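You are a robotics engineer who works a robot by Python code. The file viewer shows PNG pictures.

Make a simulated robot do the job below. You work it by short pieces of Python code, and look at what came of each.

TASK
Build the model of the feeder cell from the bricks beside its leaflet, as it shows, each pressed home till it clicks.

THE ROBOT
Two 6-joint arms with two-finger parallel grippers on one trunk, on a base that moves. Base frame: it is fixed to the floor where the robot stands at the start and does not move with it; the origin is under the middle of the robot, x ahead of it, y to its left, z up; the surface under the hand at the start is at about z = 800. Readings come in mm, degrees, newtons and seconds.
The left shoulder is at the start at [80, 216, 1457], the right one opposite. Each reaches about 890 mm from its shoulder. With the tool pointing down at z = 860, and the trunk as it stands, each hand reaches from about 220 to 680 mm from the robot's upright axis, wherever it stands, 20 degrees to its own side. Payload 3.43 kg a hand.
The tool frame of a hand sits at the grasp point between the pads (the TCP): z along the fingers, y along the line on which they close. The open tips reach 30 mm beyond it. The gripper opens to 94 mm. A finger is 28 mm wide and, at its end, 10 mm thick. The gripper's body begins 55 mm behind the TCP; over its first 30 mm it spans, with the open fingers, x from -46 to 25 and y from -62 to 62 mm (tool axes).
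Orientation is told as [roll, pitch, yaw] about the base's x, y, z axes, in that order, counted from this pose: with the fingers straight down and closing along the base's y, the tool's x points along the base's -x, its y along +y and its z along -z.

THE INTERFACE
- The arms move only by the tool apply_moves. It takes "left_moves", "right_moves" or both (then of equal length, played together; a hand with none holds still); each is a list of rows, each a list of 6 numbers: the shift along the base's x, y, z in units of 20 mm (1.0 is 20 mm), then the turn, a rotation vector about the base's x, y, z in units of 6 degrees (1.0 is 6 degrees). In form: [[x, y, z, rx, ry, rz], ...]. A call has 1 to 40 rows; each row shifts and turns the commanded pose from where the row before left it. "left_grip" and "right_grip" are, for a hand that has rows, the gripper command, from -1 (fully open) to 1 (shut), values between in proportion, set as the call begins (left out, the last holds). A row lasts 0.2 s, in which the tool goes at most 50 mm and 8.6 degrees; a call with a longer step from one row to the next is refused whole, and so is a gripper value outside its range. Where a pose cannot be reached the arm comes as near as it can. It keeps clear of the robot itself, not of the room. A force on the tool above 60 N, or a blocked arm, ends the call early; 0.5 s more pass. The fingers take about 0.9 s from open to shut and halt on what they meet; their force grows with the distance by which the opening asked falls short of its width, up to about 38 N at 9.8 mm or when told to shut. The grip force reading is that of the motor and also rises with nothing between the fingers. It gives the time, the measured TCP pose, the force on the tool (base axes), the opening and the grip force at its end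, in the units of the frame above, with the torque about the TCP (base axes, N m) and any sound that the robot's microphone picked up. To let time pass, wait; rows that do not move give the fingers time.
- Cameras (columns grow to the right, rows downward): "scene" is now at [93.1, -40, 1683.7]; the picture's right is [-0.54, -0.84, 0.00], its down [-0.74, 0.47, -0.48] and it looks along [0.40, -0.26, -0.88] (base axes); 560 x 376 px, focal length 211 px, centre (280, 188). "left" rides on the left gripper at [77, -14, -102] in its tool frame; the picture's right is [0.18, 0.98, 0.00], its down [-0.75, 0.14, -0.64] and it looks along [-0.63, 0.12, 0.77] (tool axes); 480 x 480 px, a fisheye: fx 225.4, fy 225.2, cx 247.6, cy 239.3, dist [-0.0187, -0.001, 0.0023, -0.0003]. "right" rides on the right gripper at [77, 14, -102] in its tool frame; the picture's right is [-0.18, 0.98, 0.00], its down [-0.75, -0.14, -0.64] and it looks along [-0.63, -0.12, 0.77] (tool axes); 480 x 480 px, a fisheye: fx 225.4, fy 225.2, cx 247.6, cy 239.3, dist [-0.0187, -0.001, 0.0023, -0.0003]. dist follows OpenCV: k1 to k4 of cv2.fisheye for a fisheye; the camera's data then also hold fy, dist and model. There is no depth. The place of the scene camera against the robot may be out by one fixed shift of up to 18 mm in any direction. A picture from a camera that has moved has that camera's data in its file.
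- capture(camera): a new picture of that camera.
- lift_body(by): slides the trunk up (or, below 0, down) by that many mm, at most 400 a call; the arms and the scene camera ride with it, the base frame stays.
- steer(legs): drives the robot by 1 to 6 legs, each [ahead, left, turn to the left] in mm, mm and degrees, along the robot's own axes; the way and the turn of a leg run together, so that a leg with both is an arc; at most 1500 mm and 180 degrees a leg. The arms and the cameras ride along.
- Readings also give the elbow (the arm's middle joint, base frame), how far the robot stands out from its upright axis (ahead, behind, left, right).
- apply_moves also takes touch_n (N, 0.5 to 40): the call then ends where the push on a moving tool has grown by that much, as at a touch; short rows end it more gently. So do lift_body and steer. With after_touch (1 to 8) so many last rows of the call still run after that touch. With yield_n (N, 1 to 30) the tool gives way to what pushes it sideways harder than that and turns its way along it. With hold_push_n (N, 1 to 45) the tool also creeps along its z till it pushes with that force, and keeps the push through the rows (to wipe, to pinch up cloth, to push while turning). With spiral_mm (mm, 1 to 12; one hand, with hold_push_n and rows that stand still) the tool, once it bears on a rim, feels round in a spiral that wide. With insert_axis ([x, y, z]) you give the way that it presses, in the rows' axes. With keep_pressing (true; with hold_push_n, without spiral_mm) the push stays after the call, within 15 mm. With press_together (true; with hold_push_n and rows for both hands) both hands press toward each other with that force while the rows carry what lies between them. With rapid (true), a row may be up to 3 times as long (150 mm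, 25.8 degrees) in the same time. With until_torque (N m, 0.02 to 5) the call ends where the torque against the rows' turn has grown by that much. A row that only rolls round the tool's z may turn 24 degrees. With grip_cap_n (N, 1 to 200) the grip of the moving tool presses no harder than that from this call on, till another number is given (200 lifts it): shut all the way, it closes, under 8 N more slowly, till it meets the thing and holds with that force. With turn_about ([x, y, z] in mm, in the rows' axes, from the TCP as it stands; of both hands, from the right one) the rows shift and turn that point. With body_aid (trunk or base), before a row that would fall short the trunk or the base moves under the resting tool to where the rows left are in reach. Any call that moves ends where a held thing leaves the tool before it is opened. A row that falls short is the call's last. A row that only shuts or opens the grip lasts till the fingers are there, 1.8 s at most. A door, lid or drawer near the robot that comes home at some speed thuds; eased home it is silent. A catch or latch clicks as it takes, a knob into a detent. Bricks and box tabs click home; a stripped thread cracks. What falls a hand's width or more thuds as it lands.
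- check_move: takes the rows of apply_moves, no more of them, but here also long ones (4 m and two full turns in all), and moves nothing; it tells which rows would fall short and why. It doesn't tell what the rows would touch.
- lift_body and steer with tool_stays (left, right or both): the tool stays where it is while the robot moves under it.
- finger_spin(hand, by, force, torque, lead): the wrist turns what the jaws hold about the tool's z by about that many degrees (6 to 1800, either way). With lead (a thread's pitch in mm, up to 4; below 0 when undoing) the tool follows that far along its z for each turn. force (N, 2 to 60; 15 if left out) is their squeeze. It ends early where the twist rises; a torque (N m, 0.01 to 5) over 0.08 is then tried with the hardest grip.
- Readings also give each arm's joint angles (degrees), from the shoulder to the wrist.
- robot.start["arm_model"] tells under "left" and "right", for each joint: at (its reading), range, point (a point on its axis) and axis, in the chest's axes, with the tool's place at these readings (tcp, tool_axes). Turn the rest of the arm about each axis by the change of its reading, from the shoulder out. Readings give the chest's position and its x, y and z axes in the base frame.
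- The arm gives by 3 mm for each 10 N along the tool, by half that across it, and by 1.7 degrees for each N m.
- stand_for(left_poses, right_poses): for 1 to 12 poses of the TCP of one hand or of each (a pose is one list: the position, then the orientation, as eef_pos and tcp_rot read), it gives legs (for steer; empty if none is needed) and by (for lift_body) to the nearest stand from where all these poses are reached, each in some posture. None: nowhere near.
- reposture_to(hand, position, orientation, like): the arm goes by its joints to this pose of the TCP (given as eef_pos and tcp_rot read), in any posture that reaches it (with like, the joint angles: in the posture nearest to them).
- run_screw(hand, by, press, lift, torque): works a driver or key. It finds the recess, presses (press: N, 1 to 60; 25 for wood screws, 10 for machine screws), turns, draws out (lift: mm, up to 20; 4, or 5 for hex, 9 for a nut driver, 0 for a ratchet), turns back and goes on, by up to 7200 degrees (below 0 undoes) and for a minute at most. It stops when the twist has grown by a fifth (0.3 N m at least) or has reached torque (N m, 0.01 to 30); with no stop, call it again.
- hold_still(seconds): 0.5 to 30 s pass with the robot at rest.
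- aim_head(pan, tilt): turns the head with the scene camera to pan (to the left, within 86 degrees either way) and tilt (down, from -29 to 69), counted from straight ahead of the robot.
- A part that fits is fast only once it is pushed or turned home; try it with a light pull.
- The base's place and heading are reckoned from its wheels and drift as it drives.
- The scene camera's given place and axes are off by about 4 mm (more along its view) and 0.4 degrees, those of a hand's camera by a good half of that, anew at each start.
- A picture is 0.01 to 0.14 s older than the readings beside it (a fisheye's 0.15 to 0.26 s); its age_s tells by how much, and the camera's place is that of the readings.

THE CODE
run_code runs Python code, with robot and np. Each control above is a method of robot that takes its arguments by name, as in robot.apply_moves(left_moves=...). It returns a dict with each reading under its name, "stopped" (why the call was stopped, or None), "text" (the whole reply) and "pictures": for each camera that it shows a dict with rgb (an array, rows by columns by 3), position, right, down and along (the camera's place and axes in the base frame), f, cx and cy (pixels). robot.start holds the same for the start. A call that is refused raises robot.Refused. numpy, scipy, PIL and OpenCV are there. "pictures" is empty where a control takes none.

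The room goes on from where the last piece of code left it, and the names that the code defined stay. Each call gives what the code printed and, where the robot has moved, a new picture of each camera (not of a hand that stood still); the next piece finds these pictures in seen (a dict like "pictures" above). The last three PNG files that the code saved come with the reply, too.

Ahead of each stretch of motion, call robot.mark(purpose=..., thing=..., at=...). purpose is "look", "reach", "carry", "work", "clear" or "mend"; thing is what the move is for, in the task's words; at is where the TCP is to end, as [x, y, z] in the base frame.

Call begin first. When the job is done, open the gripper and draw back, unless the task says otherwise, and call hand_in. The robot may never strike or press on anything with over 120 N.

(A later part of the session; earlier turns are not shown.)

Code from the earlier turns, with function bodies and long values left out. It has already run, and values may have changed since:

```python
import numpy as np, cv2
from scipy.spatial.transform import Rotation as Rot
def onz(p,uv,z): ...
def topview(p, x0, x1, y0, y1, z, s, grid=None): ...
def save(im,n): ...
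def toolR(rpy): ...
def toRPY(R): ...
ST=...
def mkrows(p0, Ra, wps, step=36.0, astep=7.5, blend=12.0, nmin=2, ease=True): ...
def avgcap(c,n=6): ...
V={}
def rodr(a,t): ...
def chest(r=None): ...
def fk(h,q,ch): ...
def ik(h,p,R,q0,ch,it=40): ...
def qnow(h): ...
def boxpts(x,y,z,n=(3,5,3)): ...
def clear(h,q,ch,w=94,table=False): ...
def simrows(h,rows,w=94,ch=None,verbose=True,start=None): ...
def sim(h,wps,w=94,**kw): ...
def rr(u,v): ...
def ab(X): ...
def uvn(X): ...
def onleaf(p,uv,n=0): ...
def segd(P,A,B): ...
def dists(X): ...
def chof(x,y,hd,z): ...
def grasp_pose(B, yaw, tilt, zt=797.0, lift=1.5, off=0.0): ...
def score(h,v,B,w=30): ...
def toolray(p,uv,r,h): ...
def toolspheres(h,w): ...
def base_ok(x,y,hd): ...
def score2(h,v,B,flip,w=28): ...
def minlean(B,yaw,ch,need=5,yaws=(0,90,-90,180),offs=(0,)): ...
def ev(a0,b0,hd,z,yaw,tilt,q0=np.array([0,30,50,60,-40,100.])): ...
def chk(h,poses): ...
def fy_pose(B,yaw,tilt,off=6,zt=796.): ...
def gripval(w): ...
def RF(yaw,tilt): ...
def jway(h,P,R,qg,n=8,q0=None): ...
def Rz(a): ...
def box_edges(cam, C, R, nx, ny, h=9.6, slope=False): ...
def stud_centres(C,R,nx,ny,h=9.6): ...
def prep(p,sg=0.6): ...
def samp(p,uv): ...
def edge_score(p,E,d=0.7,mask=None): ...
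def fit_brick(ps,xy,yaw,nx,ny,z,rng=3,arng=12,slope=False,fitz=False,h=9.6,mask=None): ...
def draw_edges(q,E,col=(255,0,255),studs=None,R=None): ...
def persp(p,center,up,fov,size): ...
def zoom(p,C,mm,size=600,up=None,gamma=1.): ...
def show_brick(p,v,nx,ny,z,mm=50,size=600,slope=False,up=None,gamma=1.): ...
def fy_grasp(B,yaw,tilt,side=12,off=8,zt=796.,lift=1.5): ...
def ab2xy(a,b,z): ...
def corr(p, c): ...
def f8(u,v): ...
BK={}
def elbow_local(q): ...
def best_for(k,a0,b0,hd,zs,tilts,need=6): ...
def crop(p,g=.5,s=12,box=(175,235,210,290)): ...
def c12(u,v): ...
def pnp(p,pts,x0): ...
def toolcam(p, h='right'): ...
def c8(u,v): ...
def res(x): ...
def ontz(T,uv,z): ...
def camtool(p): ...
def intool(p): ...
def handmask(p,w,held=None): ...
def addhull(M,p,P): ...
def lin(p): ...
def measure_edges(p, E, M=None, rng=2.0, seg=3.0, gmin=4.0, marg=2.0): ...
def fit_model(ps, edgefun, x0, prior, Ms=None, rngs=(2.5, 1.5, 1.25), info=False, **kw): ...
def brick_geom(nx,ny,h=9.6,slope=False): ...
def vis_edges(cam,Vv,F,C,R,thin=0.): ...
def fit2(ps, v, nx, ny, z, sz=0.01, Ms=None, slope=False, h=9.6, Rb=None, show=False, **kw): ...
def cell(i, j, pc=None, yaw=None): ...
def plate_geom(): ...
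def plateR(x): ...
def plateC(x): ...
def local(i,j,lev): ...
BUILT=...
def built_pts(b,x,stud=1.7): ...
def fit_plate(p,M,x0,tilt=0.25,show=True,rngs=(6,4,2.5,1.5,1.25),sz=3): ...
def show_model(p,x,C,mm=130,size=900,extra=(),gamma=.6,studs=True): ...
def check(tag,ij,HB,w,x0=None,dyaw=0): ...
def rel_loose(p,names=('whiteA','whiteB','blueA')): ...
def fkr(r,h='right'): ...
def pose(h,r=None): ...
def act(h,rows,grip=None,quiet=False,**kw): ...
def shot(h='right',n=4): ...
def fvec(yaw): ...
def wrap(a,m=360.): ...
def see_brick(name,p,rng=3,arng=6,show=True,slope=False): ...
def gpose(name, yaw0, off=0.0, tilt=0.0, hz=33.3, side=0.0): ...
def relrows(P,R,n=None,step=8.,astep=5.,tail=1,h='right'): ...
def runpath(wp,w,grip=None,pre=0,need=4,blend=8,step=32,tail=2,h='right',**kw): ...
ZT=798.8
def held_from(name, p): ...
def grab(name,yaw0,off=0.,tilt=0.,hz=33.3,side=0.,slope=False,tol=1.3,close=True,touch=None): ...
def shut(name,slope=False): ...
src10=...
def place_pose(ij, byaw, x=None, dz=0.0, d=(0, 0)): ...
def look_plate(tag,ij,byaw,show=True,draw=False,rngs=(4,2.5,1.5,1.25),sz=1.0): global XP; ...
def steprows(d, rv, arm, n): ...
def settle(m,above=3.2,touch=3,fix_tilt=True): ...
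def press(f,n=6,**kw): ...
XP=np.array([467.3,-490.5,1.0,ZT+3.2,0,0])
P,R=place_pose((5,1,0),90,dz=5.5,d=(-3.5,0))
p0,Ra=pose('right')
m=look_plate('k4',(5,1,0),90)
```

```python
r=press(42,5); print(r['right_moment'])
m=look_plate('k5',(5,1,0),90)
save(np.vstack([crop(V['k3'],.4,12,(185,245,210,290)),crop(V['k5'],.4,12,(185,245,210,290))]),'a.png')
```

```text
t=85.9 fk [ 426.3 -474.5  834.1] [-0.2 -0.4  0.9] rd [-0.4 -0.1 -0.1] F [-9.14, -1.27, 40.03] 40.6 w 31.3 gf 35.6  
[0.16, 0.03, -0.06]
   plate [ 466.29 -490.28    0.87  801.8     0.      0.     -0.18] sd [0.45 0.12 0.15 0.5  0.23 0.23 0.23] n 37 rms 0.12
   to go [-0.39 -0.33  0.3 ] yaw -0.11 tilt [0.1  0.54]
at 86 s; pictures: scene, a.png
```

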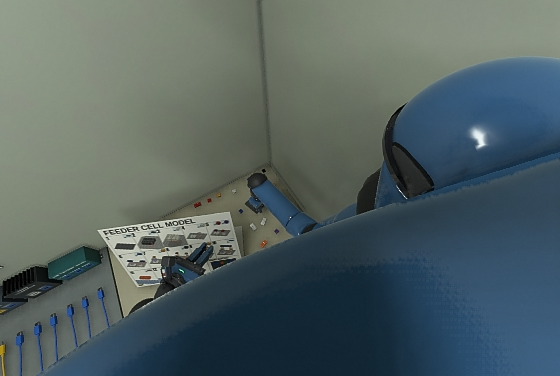

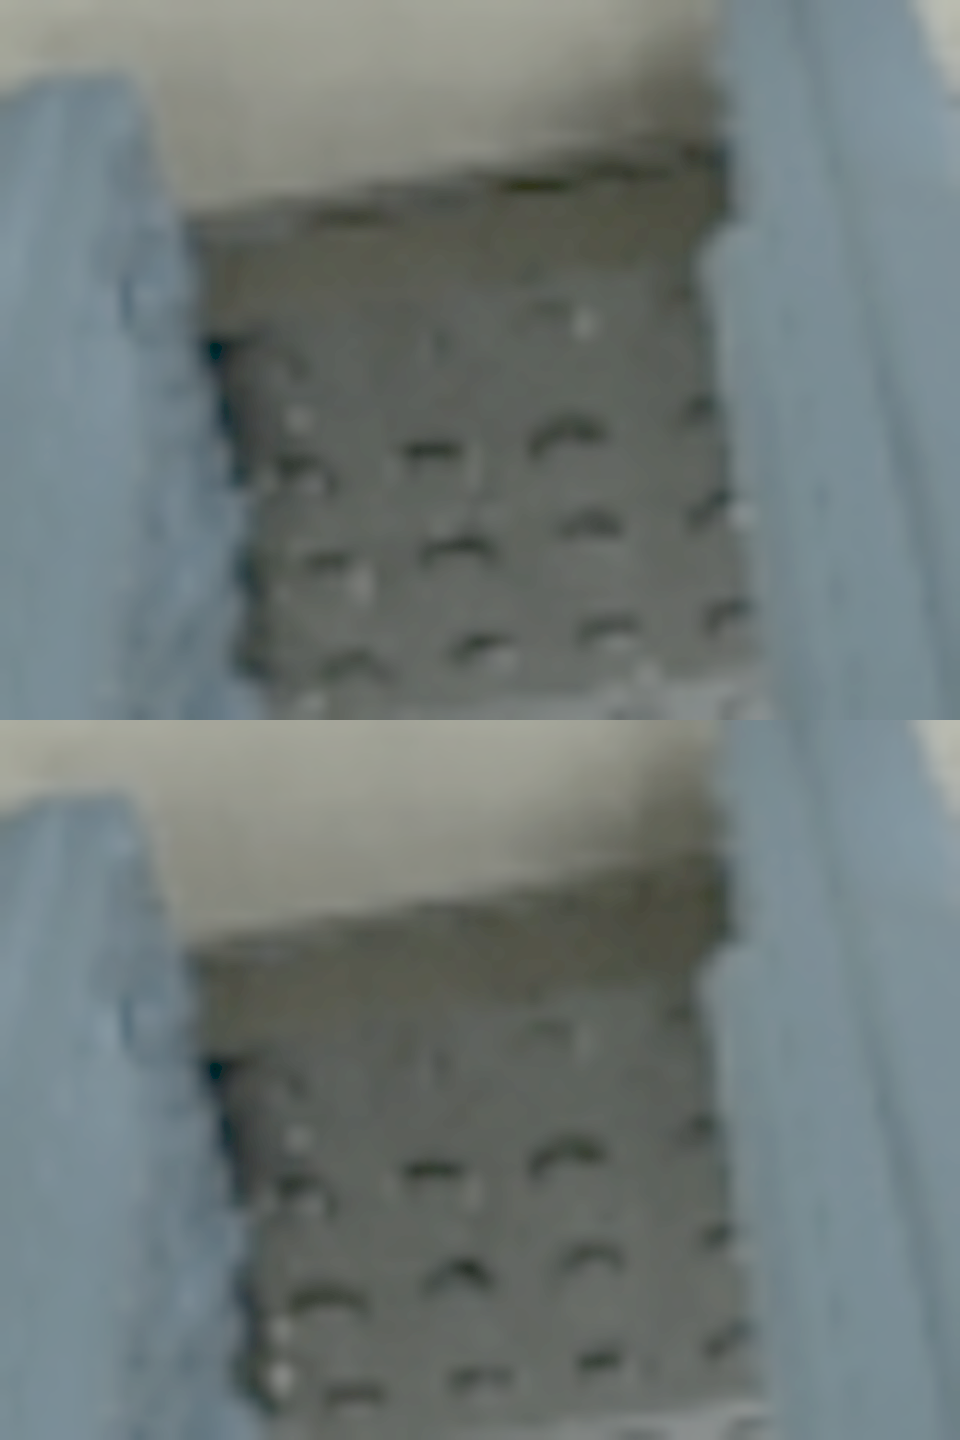

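```python
def depth_in_tool(p,names,w):
    P,R=camtool(p); M=handmask(p,w); out=[]
    for k in names:
        b=BK[k]; v=fit_brick(p,b['v'][:2],b['v'][2],b['nx'],b['ny'],P[2]-33,rng=3,arng=0)
        v=fit2(p,v,b['nx'],b['ny'],P[2]-33,5,M); out.append((k,round(P[2]-v[3],1)))
    return out
BK['blackA']['v']=np.array([292.5,-487,111.])
print(depth_in_tool(V['b6'],['blackA','blackB','orange','green','beam','k2A'],37.4))
print(depth_in_tool(V['blackB_pre'],['blackB','orange','green','purple','whiteA','whiteB'],41.5))
for n in ('p2','p3','p4','k2','k3','k4','k5'):
    print(n,depth_in_tool(V[n],['whiteA','whiteB','blueA'],31))
print([l[3]['right_moment'] for l in ST.log[-3:]])
```

```text
[('blackA', np.float64(34.5)), ('blackB', np.float64(32.8)), ('orange', np.float64(31.1)), ('green', np.float64(31.5)), ('beam', np.float64(32.8)), ('k2A', np.float64(33.9))]
[('blackB', np.float64(32.9)), ('orange', np.float64(31.7)), ('green', np.float64(35.6)), ('purple', np.float64(33.0)), ('whiteA', np.float64(31.1)), ('whiteB', np.float64(32.4))]
p2 [('whiteA', np.float64(36.3)), ('whiteB', np.float64(40.7)), ('blueA', np.float64(37.8))]
p3 [('whiteA', np.float64(54.0)), ('whiteB', np.float64(39.0)), ('blueA', np.float64(36.5))]
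p4 [('whiteA', np.float64(36.3)), ('whiteB', np.float64(38.3)), ('blueA', np.float64(36.3))]
k2 [('whiteA', np.float64(35.7)), ('whiteB', np.float64(41.5)), ('blueA', np.float64(40.2))]
k3 [('whiteA', np.float64(40.3)), ('whiteB', np.float64(37.8)), ('blueA', np.float64(37.0))]
k4 [('whiteA', np.float64(40.9)), ('whiteB', np.float64(36.3)), ('blueA', np.float64(35.7))]
k5 [('whiteA', np.float64(41.3)), ('whiteB', np.float64(36.3)), ('blueA', np.float64(35.7))]
[[-0.01, 0.0, -0.01], [0.12, 0.02, -0.02], [0.16, 0.03, -0.06]]
at 86 s; pictures: none, as the robot has not moved
```

```python
robot.mark(purpose='mend',thing='second black 2x4 brick',at=list(pose('right')[0]+[0,0,2]))
r=press(1,5)
act('right',[[0.]*6]*2+[[0,0,2.5/20,0,0,0],[0.]*6],grip=gripval(36))
act('right',[[0.]*6],grip=1,grip_cap_n=200)
robot.mark(purpose='work',thing='second black 2x4 brick',at=list(pose('right')[0]-[0,0,0.7]))
ST.held['hb']=np.array([-7.6,0.05,33.6])
m=look_plate('k6',(5,1,0),90)
r=press(36,7); print(r['right_moment'])
m=look_plate('k7',(5,1,0),90)
save(np.vstack([crop(V['k6'],.4,12,(185,245,210,290)),crop(V['k7'],.4,12,(185,245,210,290))]),'a.png')
```

```text
t=87.1 fk [ 427.1 -475.   834.6] [-0.2  0.1  1. ] rd [ 0.5  0.5 -0.3] F [-2.27, -0.52, 9.45] 0.1 w 31.3 gf 35.9  
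t=88.4 fk [ 426.6 -476.   836.3] [-0.1  0.1  1. ] rd [-0.8  0.6 -0.1] F [-0.7, -0.4, 0.2] 0.2 w 36.1 gf 0.1  
t=88.9 fk [ 426.7 -476.   836.3] [-0.1  0.1  1. ] rd [-0.9  0.6 -0.2] F [-0.08, 0.11, 0.24] 0.6 w 30.6 gf 37.7  
   plate [ 467.34 -491.6     0.99  801.97    0.02    0.04    0.07] sd [0.41 0.09 0.15 0.46 0.23 0.23 0.21] n 30 rms 0.09
   to go [ 0.83 -0.31 -0.65] yaw -0.10 tilt [ 0.02 -0.01]
t=90.5 fk [ 427.3 -475.8  834.9] [-0.3 -0.5  1. ] rd [-1.6  0.5  0.5] F [-6.54, -0.42, 28.2] 36.3 w 30.6 gf 37.8 HEARD click 
[0.13, -0.02, 0.02]
   plate [ 467.86 -491.46    1.04  801.84   -0.01    0.01   -0.07] sd [0.44 0.11 0.15 0.48 0.23 0.23 0.22] n 30 rms 0.12
   to go [ 0.39 -0.31  0.46] yaw -0.05 tilt [0.2 0.6]
at 91 s; pictures: scene, a.png
```

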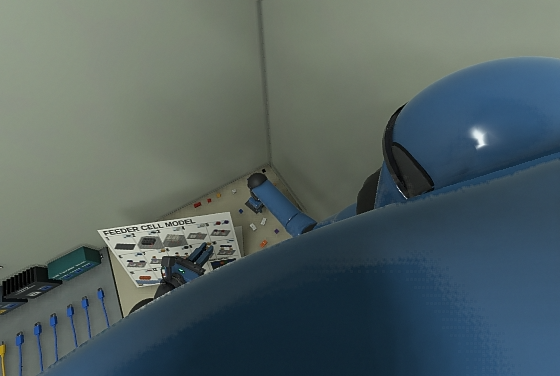

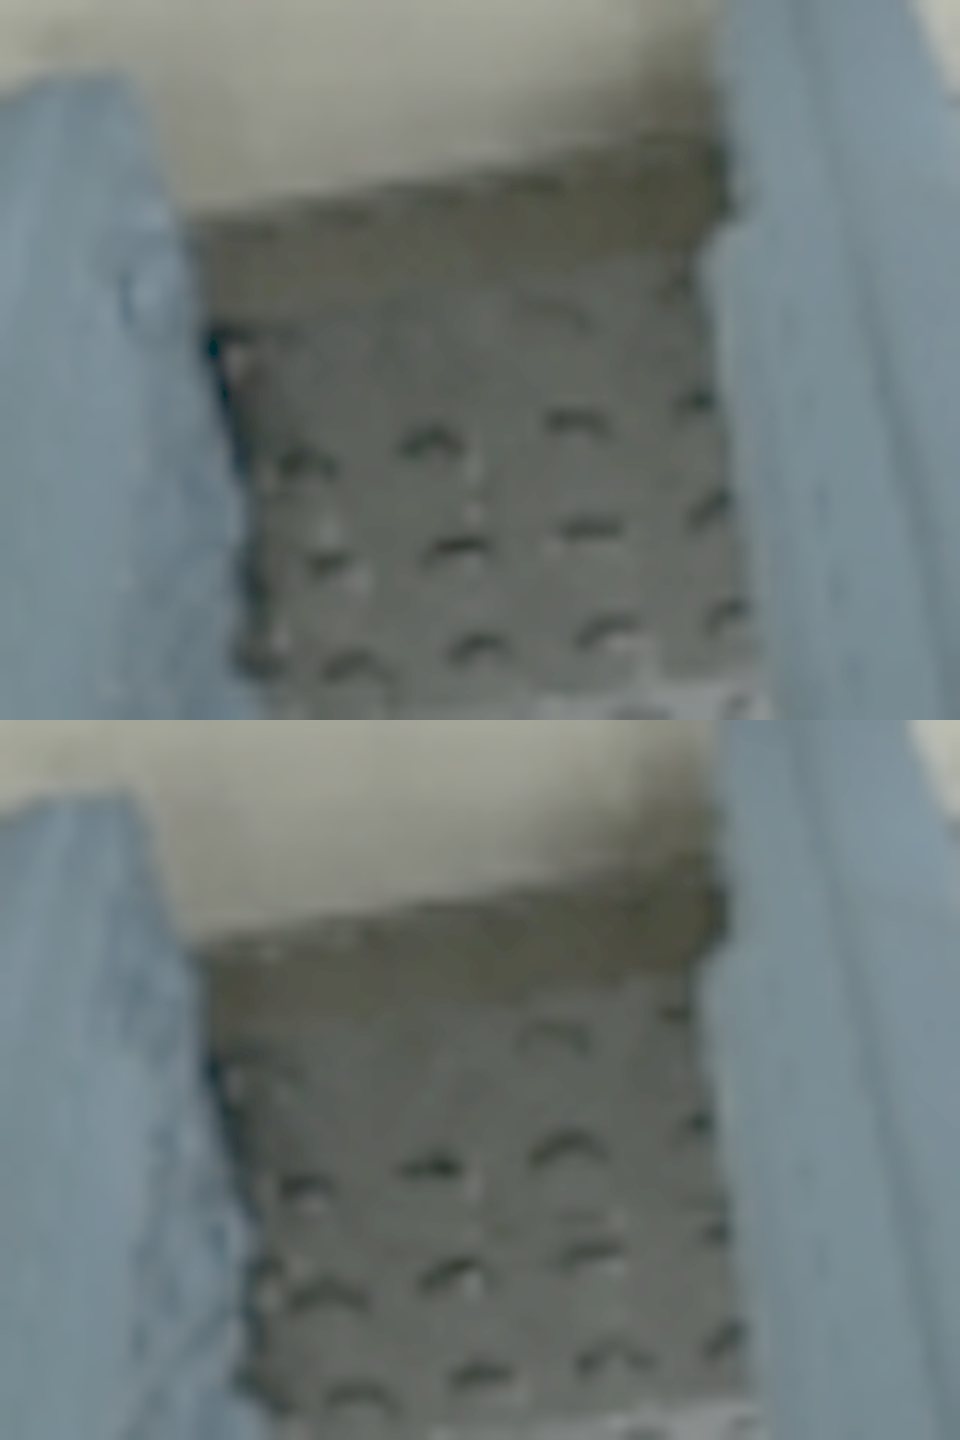

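```python
src11 = r'''
def pull_check(tag,ij,byaw,up=2.0):
    global XP
    press(1,5,quiet=True); X0=XP.copy()
    m0=look_plate(tag+'a',ij,byaw,show=False); X1=XP.copy(); z0=pose('right')[0][2]
    act('right',[[0,0,up/20,0,0,0],[0.]*6,[0.]*6],quiet=True)
    m1=look_plate(tag+'b',ij,byaw,show=False,sz=4); z1=pose('right')[0][2]; XP=X1
    gap=m0[0][2]-m1[0][2]; print('   pull: hand rose %.1f, gap grew %.2f'%(z1-z0,gap))
    if gap>1.0: print('   NOT FAST?'); return False
    act('right',[[0,0,-(up-0.2)/20,0,0,0],[0.]*6],quiet=True)
    H=ST.held; BUILT.append((H['name'],ij[0],ij[1],ij[2],H['nx'],H['ny'],byaw,H['slope'])); return True
def let_go(w):
    p0,_=pose('right'); robot.mark(purpose='clear',thing=ST.thing,at=list(p0+[0,0,25]))
    act('right',[[0.]*6]*2,grip=gripval(w),quiet=True)
def reach(name,thing,yaw0,w,off=0.,tilt=0.,side=0.,ztr=None,via=(),pre=20,slope=False,need=4,rng=3,arng=6,mid=None):
    ST.thing=thing; P,R=gpose(name,yaw0,off,tilt,HZ,side); p0,Ra=pose('right')
    ztr=ztr or max(p0[2]+24,ZT+30+30); A=np.array([p0[0],p0[1],ztr]); B=np.array([P[0],P[1],max(P[2]+pre+12,min(ztr,P[2]+pre+30))]); u=(A-B)*[1,1,0]; u/=np.linalg.norm(u)
    robot.mark(purpose='reach',thing=thing,at=list(P))
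    wp=[(A,Ra)]+list(via)+[(B+u*8 if mid is None else mid,R),(P+[0,0,pre],R)]
    runpath(wp,max(w,ST.last['right_gripper_width']),grip=gripval(w),need=need)
    p=V[name+'_far']=shot(); v=see_brick(name,p,rng=rng,arng=arng,slope=slope); b=BK[name]
    save(show_brick(p,v,b['nx'],b['ny'],ZT,70 if b['nx']<6 else 120,600,gamma=.7,slope=slope),'f.png')
'''
open('h11.py','w').write(src11); exec(src11)
HZ=34.4; ST.thing='second black 2x4 brick'; ST.held['hb']=np.array([-8.1,0.05,33.1])
if pull_check('k8',(5,1,0),90):
    let_go(39)
    reach('whiteA','first white 2x4 brick',-8,26)
```

```text
to go [ 0.1  -0.32 -0.29] yaw -0.10 tilt [ 0.12 -0.03]
   to go [ 0.09 -0.3  -0.3 ] yaw -0.16 tilt [ 0.02 -0.01]
   pull: hand rose 1.2, gap grew 0.01
clearance [('fore-leaf', (11, 8)), ('flange-leaf', (20, 6)), ('body-leaf', (26, 6)), ('cam-leaf', (52, 8))] ikerr 0.0 q [-21.  -2.  87.   0. -85.  13.] n 9
t=96.3 fk [ 393.3 -379.8  856.2] [-0.1 -0.2 -8.2] rd [-0.2 -0.9 -1.4] F [-0.32, -1.54, 7.48] 1.0 w 25.5 gf 0.0  stopped in row 9 (right hand): the held thing left the tool; the commanded pose is now the measured one
   fit [ 393.18 -379.52   -7.56  798.8     0.08] sd [0.11 0.11 0.72 0.01 0.08] n 21 rms 0.22
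at 96 s; pictures: scene, right, left, f.png
```

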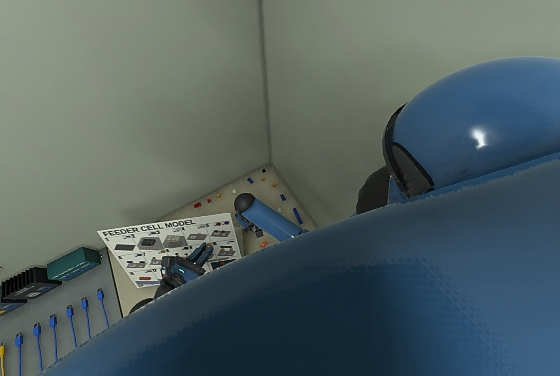

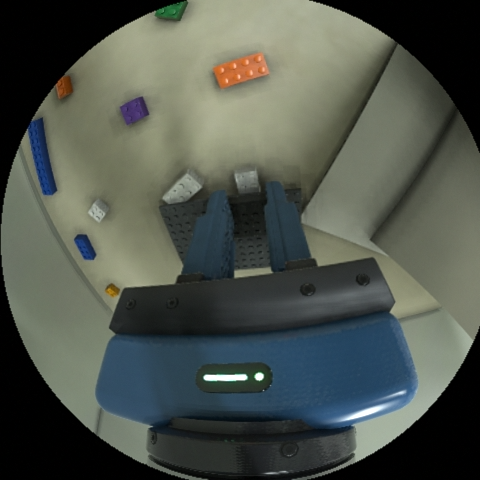

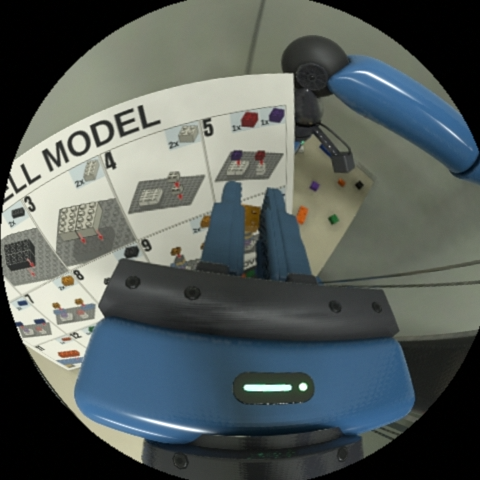

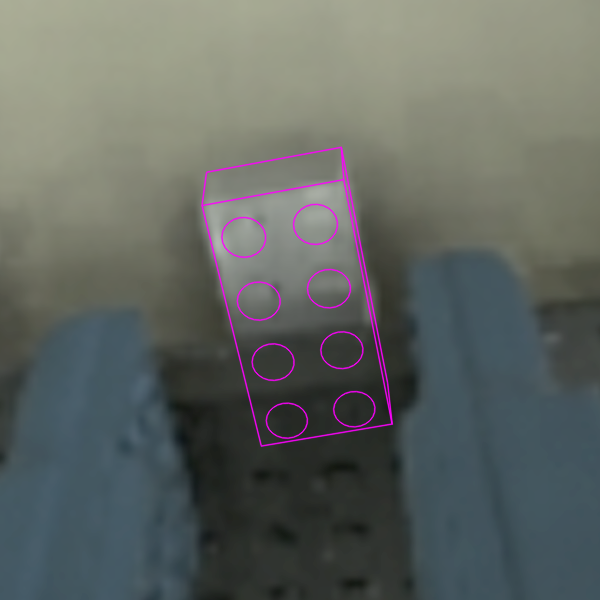

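```python
p=V['x1']=shot(n=8)
save((255*(cv2.resize(p['rgb'][140:300,130:350],None,fx=6,fy=6,interpolation=cv2.INTER_CUBIC)/255.)**.6).astype(np.uint8),'a.png')
M=handmask(p,25.5); BUILT0=list(BUILT); 
P,R=camtool(p); print(P,toRPY(R))
sB=BUILT[:]; BUILT.clear()
for z0 in (812,818):
    x=fit_plate(p,M,[P[0]+39,P[1]-22,-8,z0,0,0],tilt=8,sz=8,rngs=(7,5,4,2.5,1.5,1.25))
BUILT.extend(sB)
save(show_model(p,x,plateC(x),170,1100),'b.png')
s=avgcap('scene',8); save(cv2.resize(s['rgb'][170:270,200:320],None,fx=10,fy=10,interpolation=cv2.INTER_CUBIC),'c.png')
print(ST.last['text'])
```

```text
[ 393.2981426  -379.84671215  856.1701698 ] [-0.06681045 -0.21731987 -8.21938852]
   plate [ 428.95 -404.46  -11.66  813.57   -0.21    0.54   -0.03] sd [0.46 0.19 0.16 0.63 0.29 0.24 0.24] n 53 rms 0.14
   plate [ 428.91 -404.44  -11.66  813.63   -0.22    0.53   -0.05] sd [0.46 0.19 0.16 0.64 0.28 0.24 0.24] n 53 rms 0.15
time: 96.3
left_eef_pos: [380.7, -178.6, 1039.5]
left_tcp_rot: [-0.4, 60.2, 107.7]
left_force: [-0.5, 0.7, -0.5]
left_mean force: [0.11, 0.21, -0.08]
left_moment: [0.01, 0.03, 0.0]
left_gripper_width: 14.9
left_grasp_force: 24.6
left_joint angles: [9.4, -34.2, 0.0, 126.1, 57.1, -69.3, 104.6]
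left_elbow: [8.4, 29.3, 1168.0]
right_eef_pos: [393.1, -380.7, 854.8]
right_tcp_rot: [0.0, -0.2, -8.2]
right_force: [-0.1, -0.5, 1.0]
right_mean force: [-0.32, -1.54, 7.48]
right_moment: [-0.01, 0.0, 0.01]
right_gripper_width: 25.5
right_grasp_force: 0.0
right_joint angles: [-20.8, -2.4, 0.0, 87.5, -0.1, -84.9, 12.6]
right_elbow: [78.3, -403.1, 1125.7]
right joints allow a turn about the tool's z of: [160.0, -180.0]
trunk travel left (down, up): [-820.0, 20.0]
robot x, y, heading: [42.2, -175.1, -16.5]
stands out: [443.0, 399.0, 378.0, 328.0]
chest position: [42.9, -175.7, 1488.6]
chest axes: [[0.9592, -0.2827, -0.0001], [0.2827, 0.9592, 0.0], [0.0001, 0.0, 1.0]]
head pan, tilt: [-32.4, 61.3]
stopped in row 9 (right hand): the held thing left the tool; the commanded pose is now the measured one
at 96 s; pictures: a.png, b.png, c.png
```

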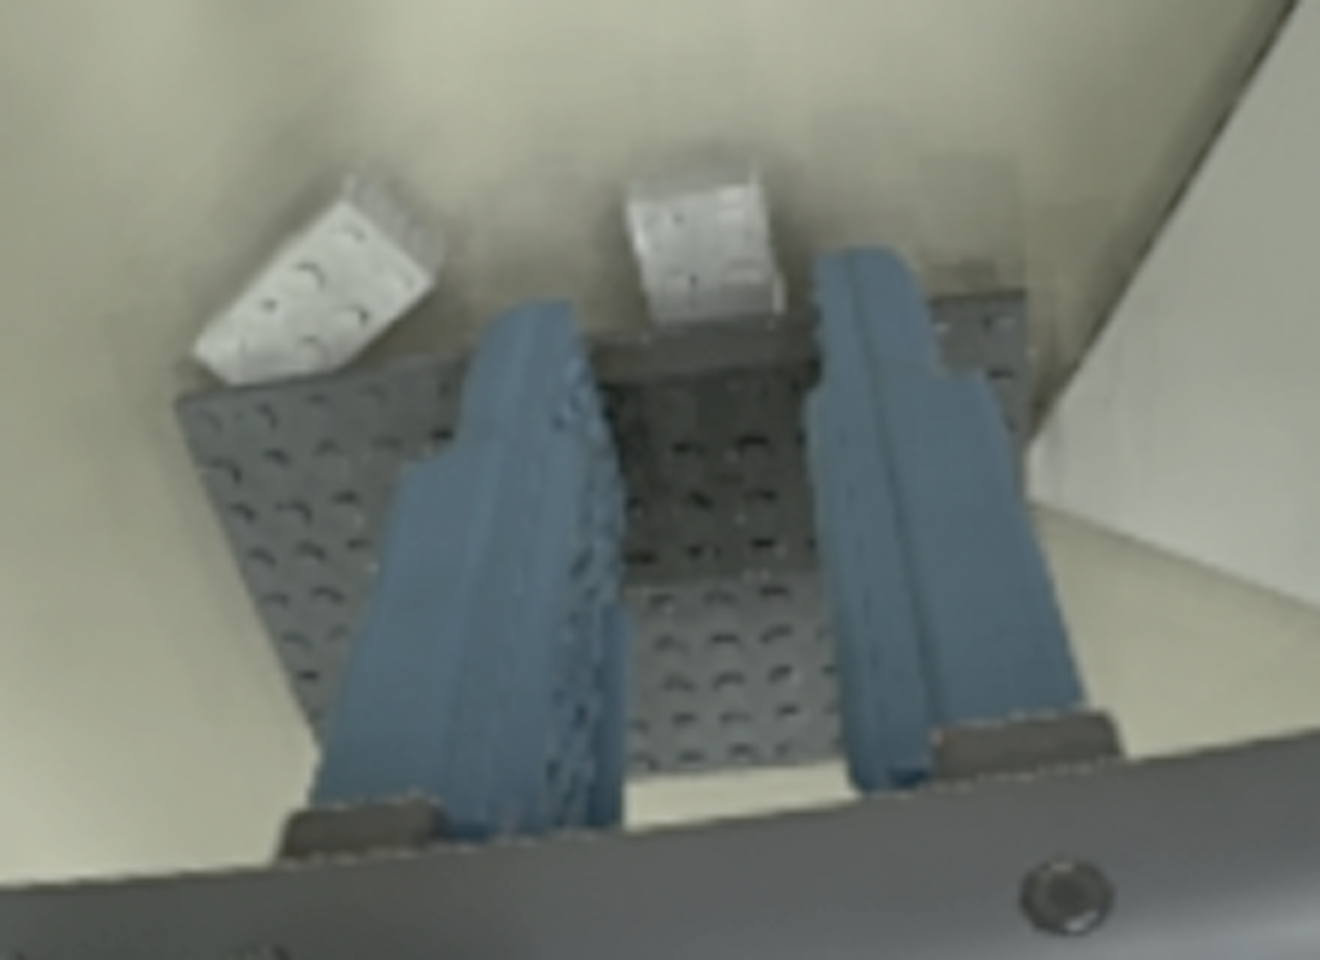

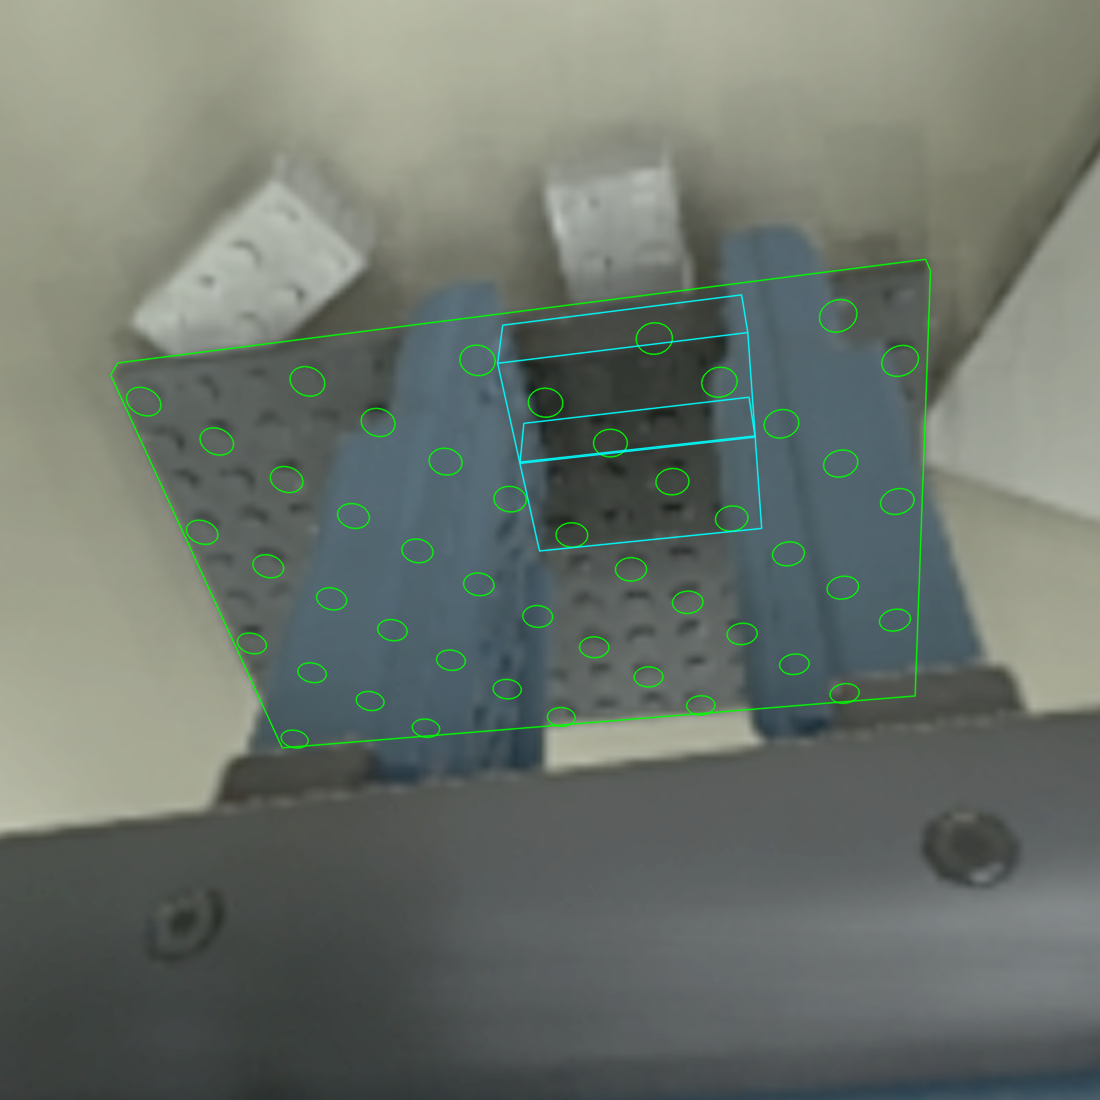

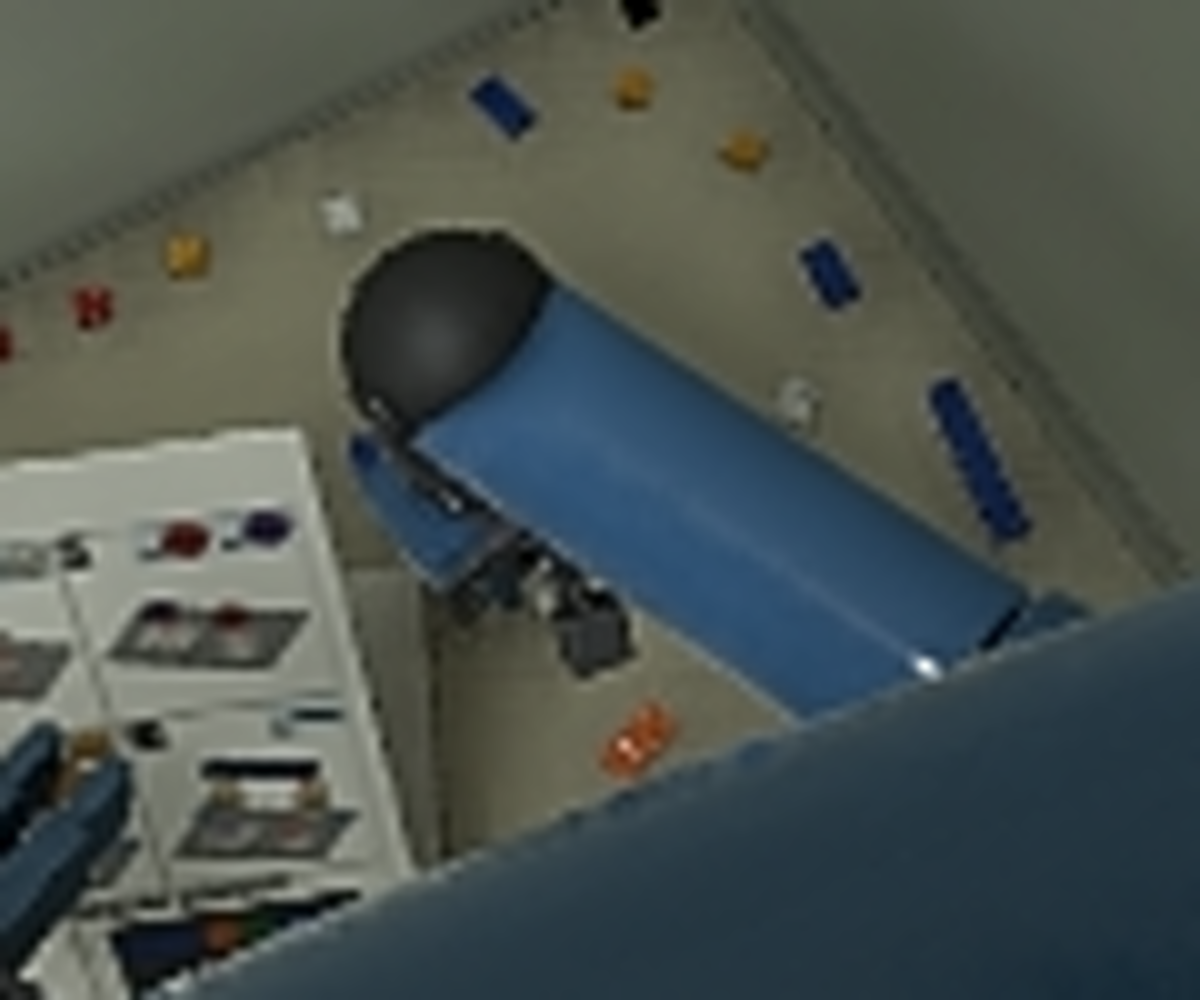

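```python
robot.mark(purpose='mend',thing='base plate',at=[393,-380,849])
act('right',[[0.]*6]*3,grip=gripval(42))
p=V['x2']=shot(n=6); M=handmask(p,42); sB=BUILT[:]; BUILT.clear()
best=None
for t0 in (0,5,10):
    x0=[428.9,-404.4,-11.7,813.6-23*np.sin(np.radians(t0)),t0*0.2,t0]
    x=fit_plate(p,M,x0,tilt=8,sz=8,rngs=(7,5,4,2.5,1.5,1.25))
BUILT.extend(sB)
save(show_model(p,x,plateC(x),170,1100,studs=False),'b.png')
```

```text
t=97.4 fk [ 393.4 -380.8  855.8] [-0.2 -0.1 -8.2] rd [ 0.4 -0.8 -1.5] F [-0.21, 0.06, 0.93] 0.6 w 41.3 gf 0.0  
   plate [ 428.59 -411.41  -10.21  812.77    0.42    0.88   -0.07] sd [0.92 1.4  0.35 1.62 0.43 0.77 0.25] n 51 rms 0.15
   plate [ 428.73 -411.68  -10.15  812.48    0.46    0.74   -0.06] sd [0.92 1.4  0.34 1.62 0.42 0.77 0.25] n 51 rms 0.15
   plate [ 425.32 -406.06  -15.47  813.35   -5.2    12.14   -0.1 ] sd [2.03 2.94 0.64 3.59 0.41 1.49 0.28] n 41 rms 0.20
at 97 s; pictures: scene, right, b.png
```

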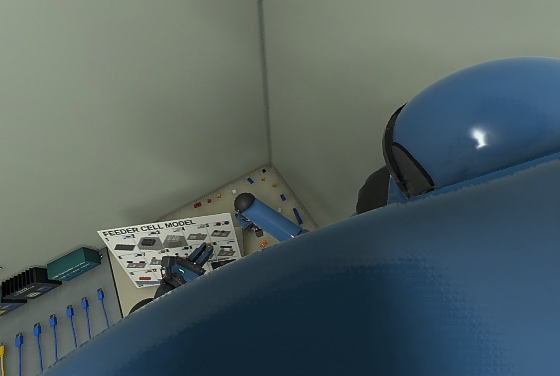

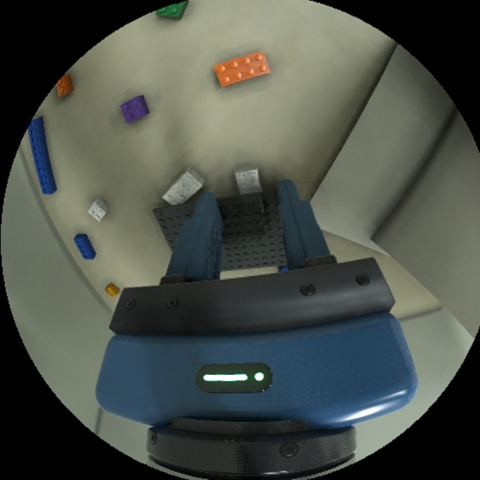

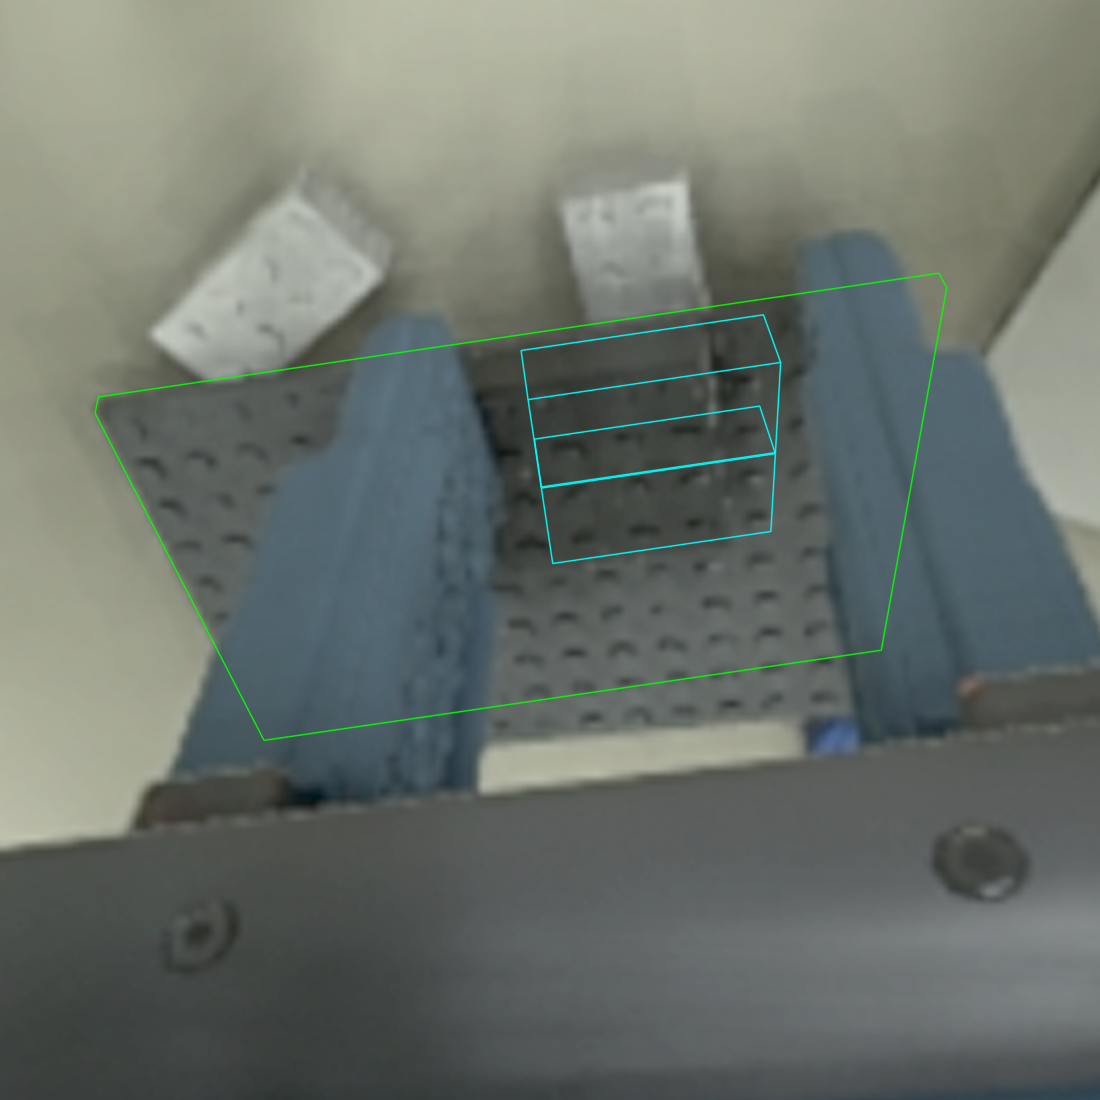

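```python
xs=np.array([428.6,-411.5,-10.2,813.0,0,0]); t=plateR(xs)@local(5,1,0)+plateC(xs); P,R=pose('right'); print(t)
T=np.array([t[0],t[1],P[2]+6])-6*fvec(-10.2)
rows=[[0,0,2/20,0,0,0]]*3+mkrows(P+[0,0,6],R,[(T,toolR([0,0,-10.2]))],step=5)+[[0.]*6]*2
act('right',rows)
p=V['x3']=shot(n=6); M=handmask(p,41.3); sB=BUILT[:]; BUILT.clear()
for t0 in (0,5,10):
    x0=[428.6,-411.5,-10.2,813.6-23*np.sin(np.radians(t0)),t0*0.2,t0]
    x=fit_plate(p,M,x0,tilt=8,sz=8,rngs=(7,5,4,2.5,1.5,1.25))
BUILT.extend(sB)
save(show_model(p,x,plateC(x),170,1100,studs=False),'b.png')
```

```text
[ 399.93909639 -390.08615858  813.        ]
t=99.3 fk [ 393.7 -388.1  861.2] [ -0.1  -0.1 -10. ] rd [ 1.2 -0.7  1.1] F [-0.39, -0.28, 0.37] 0.2 w 41.3 gf 0.0  
   plate [ 427.18 -410.69  -11.45  809.09    1.56   10.08   -0.16] sd [0.48 0.23 0.27 0.75 0.38 0.25 0.27] n 52 rms 0.19
   plate [ 427.19 -410.7   -11.44  809.07    1.57   10.09   -0.15] sd [0.48 0.23 0.27 0.74 0.38 0.24 0.26] n 52 rms 0.19
   plate [ 427.22 -410.69  -11.42  809.03    1.62   10.13   -0.12] sd [0.46 0.22 0.27 0.72 0.38 0.24 0.26] n 52 rms 0.18
at 99 s; pictures: scene, right, b.png
```

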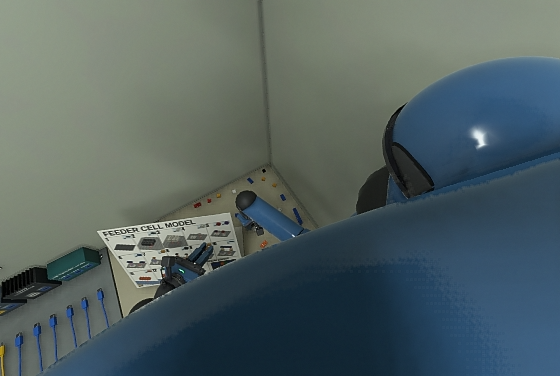

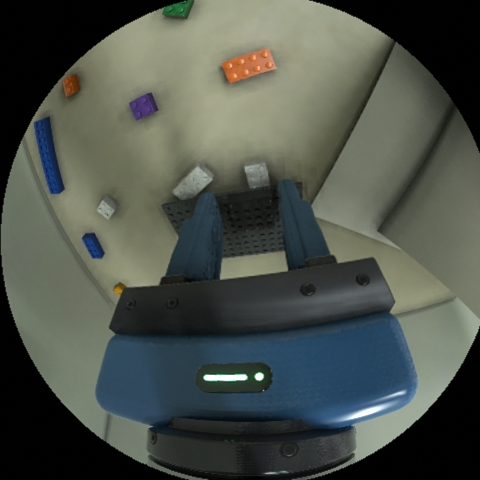

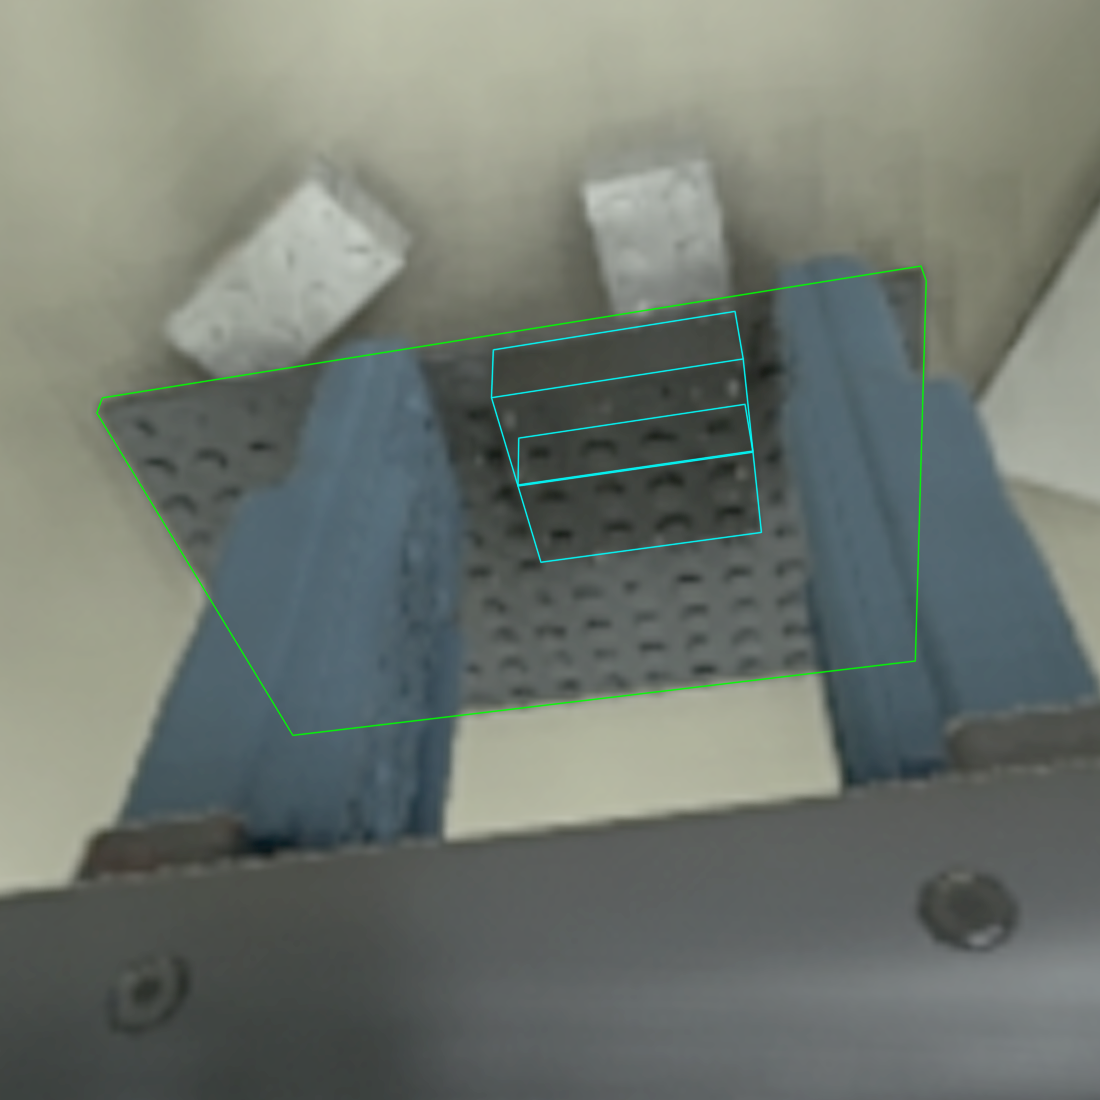

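```python
xs=x.copy(); Rp=plateR(xs); t=Rp@local(5,1,0)+plateC(xs); yw=np.degrees(np.arctan2(-Rp[0,1],Rp[1,1])); print(t,yw)
Pg=np.array([t[0],t[1],849.0])-1.5*fvec(yw); Rg=toolR([0,0,yw])
sim('right',[(Pg,Rg)],41)
r=act('right',relrows(Pg,Rg,step=4,tail=2),touch_n=3)
if not r['stopped']:
    act('right',[[0.]*6],grip=1,grip_cap_n=6); act('right',[[0.]*6],grip=1,grip_cap_n=200)
    p=V['x4']=shot(n=6); M=handmask(p,31); sB=BUILT[:]; BUILT.clear()
    x=fit_plate(p,M,xs,tilt=3,sz=3,rngs=(4,2.5,1.5,1.25)); BUILT.extend(sB)
    P,R=pose('right'); plT=(R.T@(plateC(x)-P),R.T@plateR(x))
    def plate_to(C,yaw):
        Rt=Rz(yaw)@plT[1].T; return np.array(C)-Rt@plT[0],Rt
    Pe,Re=plate_to([467.5,-490.5,802+3],1.0); print(Pe,toRPY(Re))
    wp=[(P+[0,0,10],R),plate_to([430,-418,826],-10),plate_to([464,-484,824],0),(Pe,Re)]
    sim('right',wp,31)
```

```text
[ 399.5114784  -388.75408593  814.60797814] -11.382580841649974
clearance [('fore-leaf', (17, 0)), ('flange-leaf', (27, 0)), ('body-leaf', (34, 0)), ('cam-leaf', (51, 1))] ikerr 0.0 q [-19.  -1.  85.   0. -84.  14.] n 2
t=101.1 fk [ 398.8 -389.   849.7] [ -0.1  -0.1 -11.5] rd [-0.6 -0.3 -0.3] F [0.02, 0.29, 0.2] 0.0 w 41.3 gf 0.1  
t=102.5 fk [ 399.4 -388.5  849.8] [  0.2   0.1 -11.4] rd [-1.  -0.9 -0.2] F [0.0, 0.03, 0.02] -0.5 w 31.5 gf 4.7  
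t=103.4 fk [ 399.3 -388.5  849.8] [  0.2   0.1 -11.4] rd [-0.9 -0.9 -0.2] F [0.04, -0.06, 0.68] 1.4 w 30.6 gf 36.9  
   plate [ 428.04 -410.69  -11.1   809.32    1.68    9.89   -0.07] sd [0.4  0.2  0.17 0.61 0.25 0.2  0.23] n 52 rms 0.15
[ 428.2066263  -475.11062666  839.28953515] [ 0.45540555 -9.88929227  0.7192389 ]
clearance [('fore-leaf', (18, 0)), ('flange-leaf', (28, 0)), ('body-leaf', (34, 1)), ('cam-leaf', (51, 0))] ikerr 0.0 q [ -4.  -0.  82.   3. -72. -14.] n 7
at 103 s; pictures: scene, right
```

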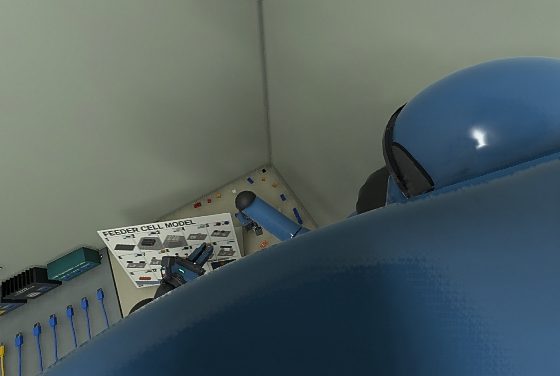

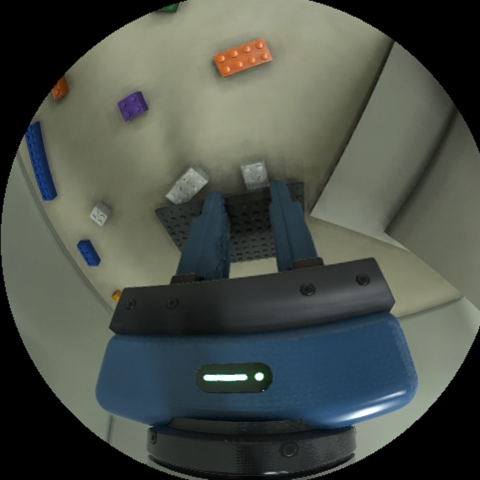

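```python
robot.mark(purpose='mend',thing='base plate',at=list(Pe-[0,0,3]))
runpath(wp,31,step=20,blend=4)
p=V['x5']=shot(n=4); sB=BUILT[:]; BUILT.clear(); x=fit_plate(p,handmask(p,31),[467.5,-490.5,1,805,0,0],tilt=3,sz=3); BUILT.extend(sB)
r=act('right',[[0,0,-0.8/20,0,0,0]]*8,touch_n=2)
p=V['x6']=shot(n=4); x=fit_plate(p,handmask(p,31),[467.5,-490.5,1,802,0,0],tilt=3,sz=3)
```

```text
clearance [('fore-leaf', (17, 0)), ('flange-leaf', (28, 0)), ('body-leaf', (34, 1)), ('cam-leaf', (50, 0))] ikerr 0.0 q [ -4.  -0.  82.   3. -72. -14.] n 11
t=105.8 fk [ 427.4 -474.5  838.6] [  0.3 -10.1   0.7] rd [-0.6  0.4 -1.9] F [0.02, 0.23, -0.25] -1.0 w 30.6 gf 37.0  
   plate [ 466.71 -489.92    1.03  804.68    0.03   -0.12   -0.07] sd [0.52 0.1  0.17 0.52 0.23 0.2  0.23] n 59 rms 0.14
t=107.1 fk [ 427.7 -474.4  837.1] [  0.3 -10.1   0.7] rd [ 0.6 -0.6 -0.8] F [0.5, 0.1, 0.6] 0.6 w 30.6 gf 36.9  stopped in row 4 (right hand): the force on the tool changed by as much as was asked; the commanded pose now lies on the row's line, as far along as t
   plate [ 467.19 -489.91    1.    802.93   -0.02   -0.08   -0.04] sd [0.5  0.09 0.17 0.5  0.22 0.19 0.22] n 59 rms 0.14
at 107 s; pictures: scene, right
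```

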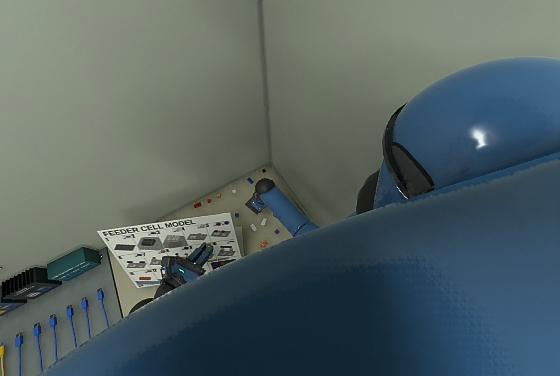

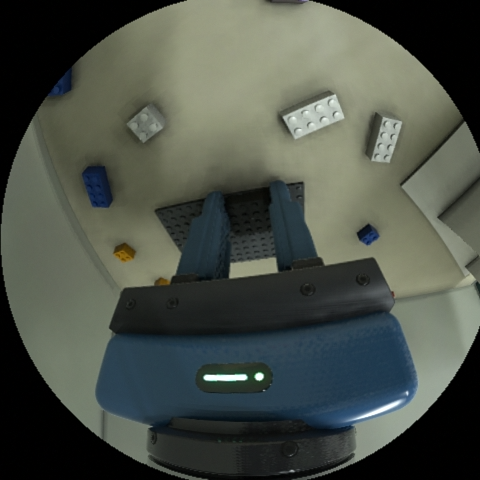

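```python
p=V['x6']; M=handmask(p,31); ims=[]
X=onz(p,np.array([368,235.]),ZT+6); print(X)
v=fit_brick(p,X[:2],0,2,2,ZT,rng=3,arng=42); v=fit2(p,v,2,2,ZT,0.01,M,show=True); ims.append(show_brick(p,v,2,2,ZT,50,450,gamma=.7)); ims.append(zoom(p,[v[0],v[1],ZT+5],50,450,gamma=.7)['rgb'])
pk=V['k7']; v0=fit_brick(pk,(489,-396),-4,2,2,ZT,rng=3,arng=6); print(v0); ims.append(show_brick(pk,v0,2,2,ZT,50,450,gamma=.7))
for k in ('whiteA','whiteB','w2A'):
    print(k,np.round(BK[k]['v'],1)); vv=see_brick(k,p,rng=4,arng=12)
save(np.hstack(ims),'a.png')
save(np.hstack([topview(V[n],440,560,-460,-340,ZT+9.6,4,20) for n in ('k7','x2','x6')]),'b.png')
```

```text
[ 491.97338842 -370.58643426  804.8       ]
   fit [ 492.34 -370.3    48.64  798.8    -0.21] sd [0.11 0.09 0.82 0.01 0.05] n 24 rms 0.14
[ 490.17515363 -397.72001633   -2.27975938]
whiteA [ 393.2 -379.5   -7.6]
   fit [ 393.28 -378.92   -8.09  798.8     0.06] sd [0.11 0.04 0.26 0.01 0.07] n 38 rms 0.23
whiteB [ 375.3 -427.8  111.4]
   fit [ 375.68 -428.47  111.19  798.8     0.21] sd [0.03 0.05 0.18 0.01 0.05] n 38 rms 0.11
w2A [ 360.5 -519.    19. ]
   fit [ 360.86 -520.7    18.55  798.8     0.19] sd [0.05 0.07 0.49 0.01 0.07] n 23 rms 0.18
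at 107 s; pictures: a.png, b.png
```

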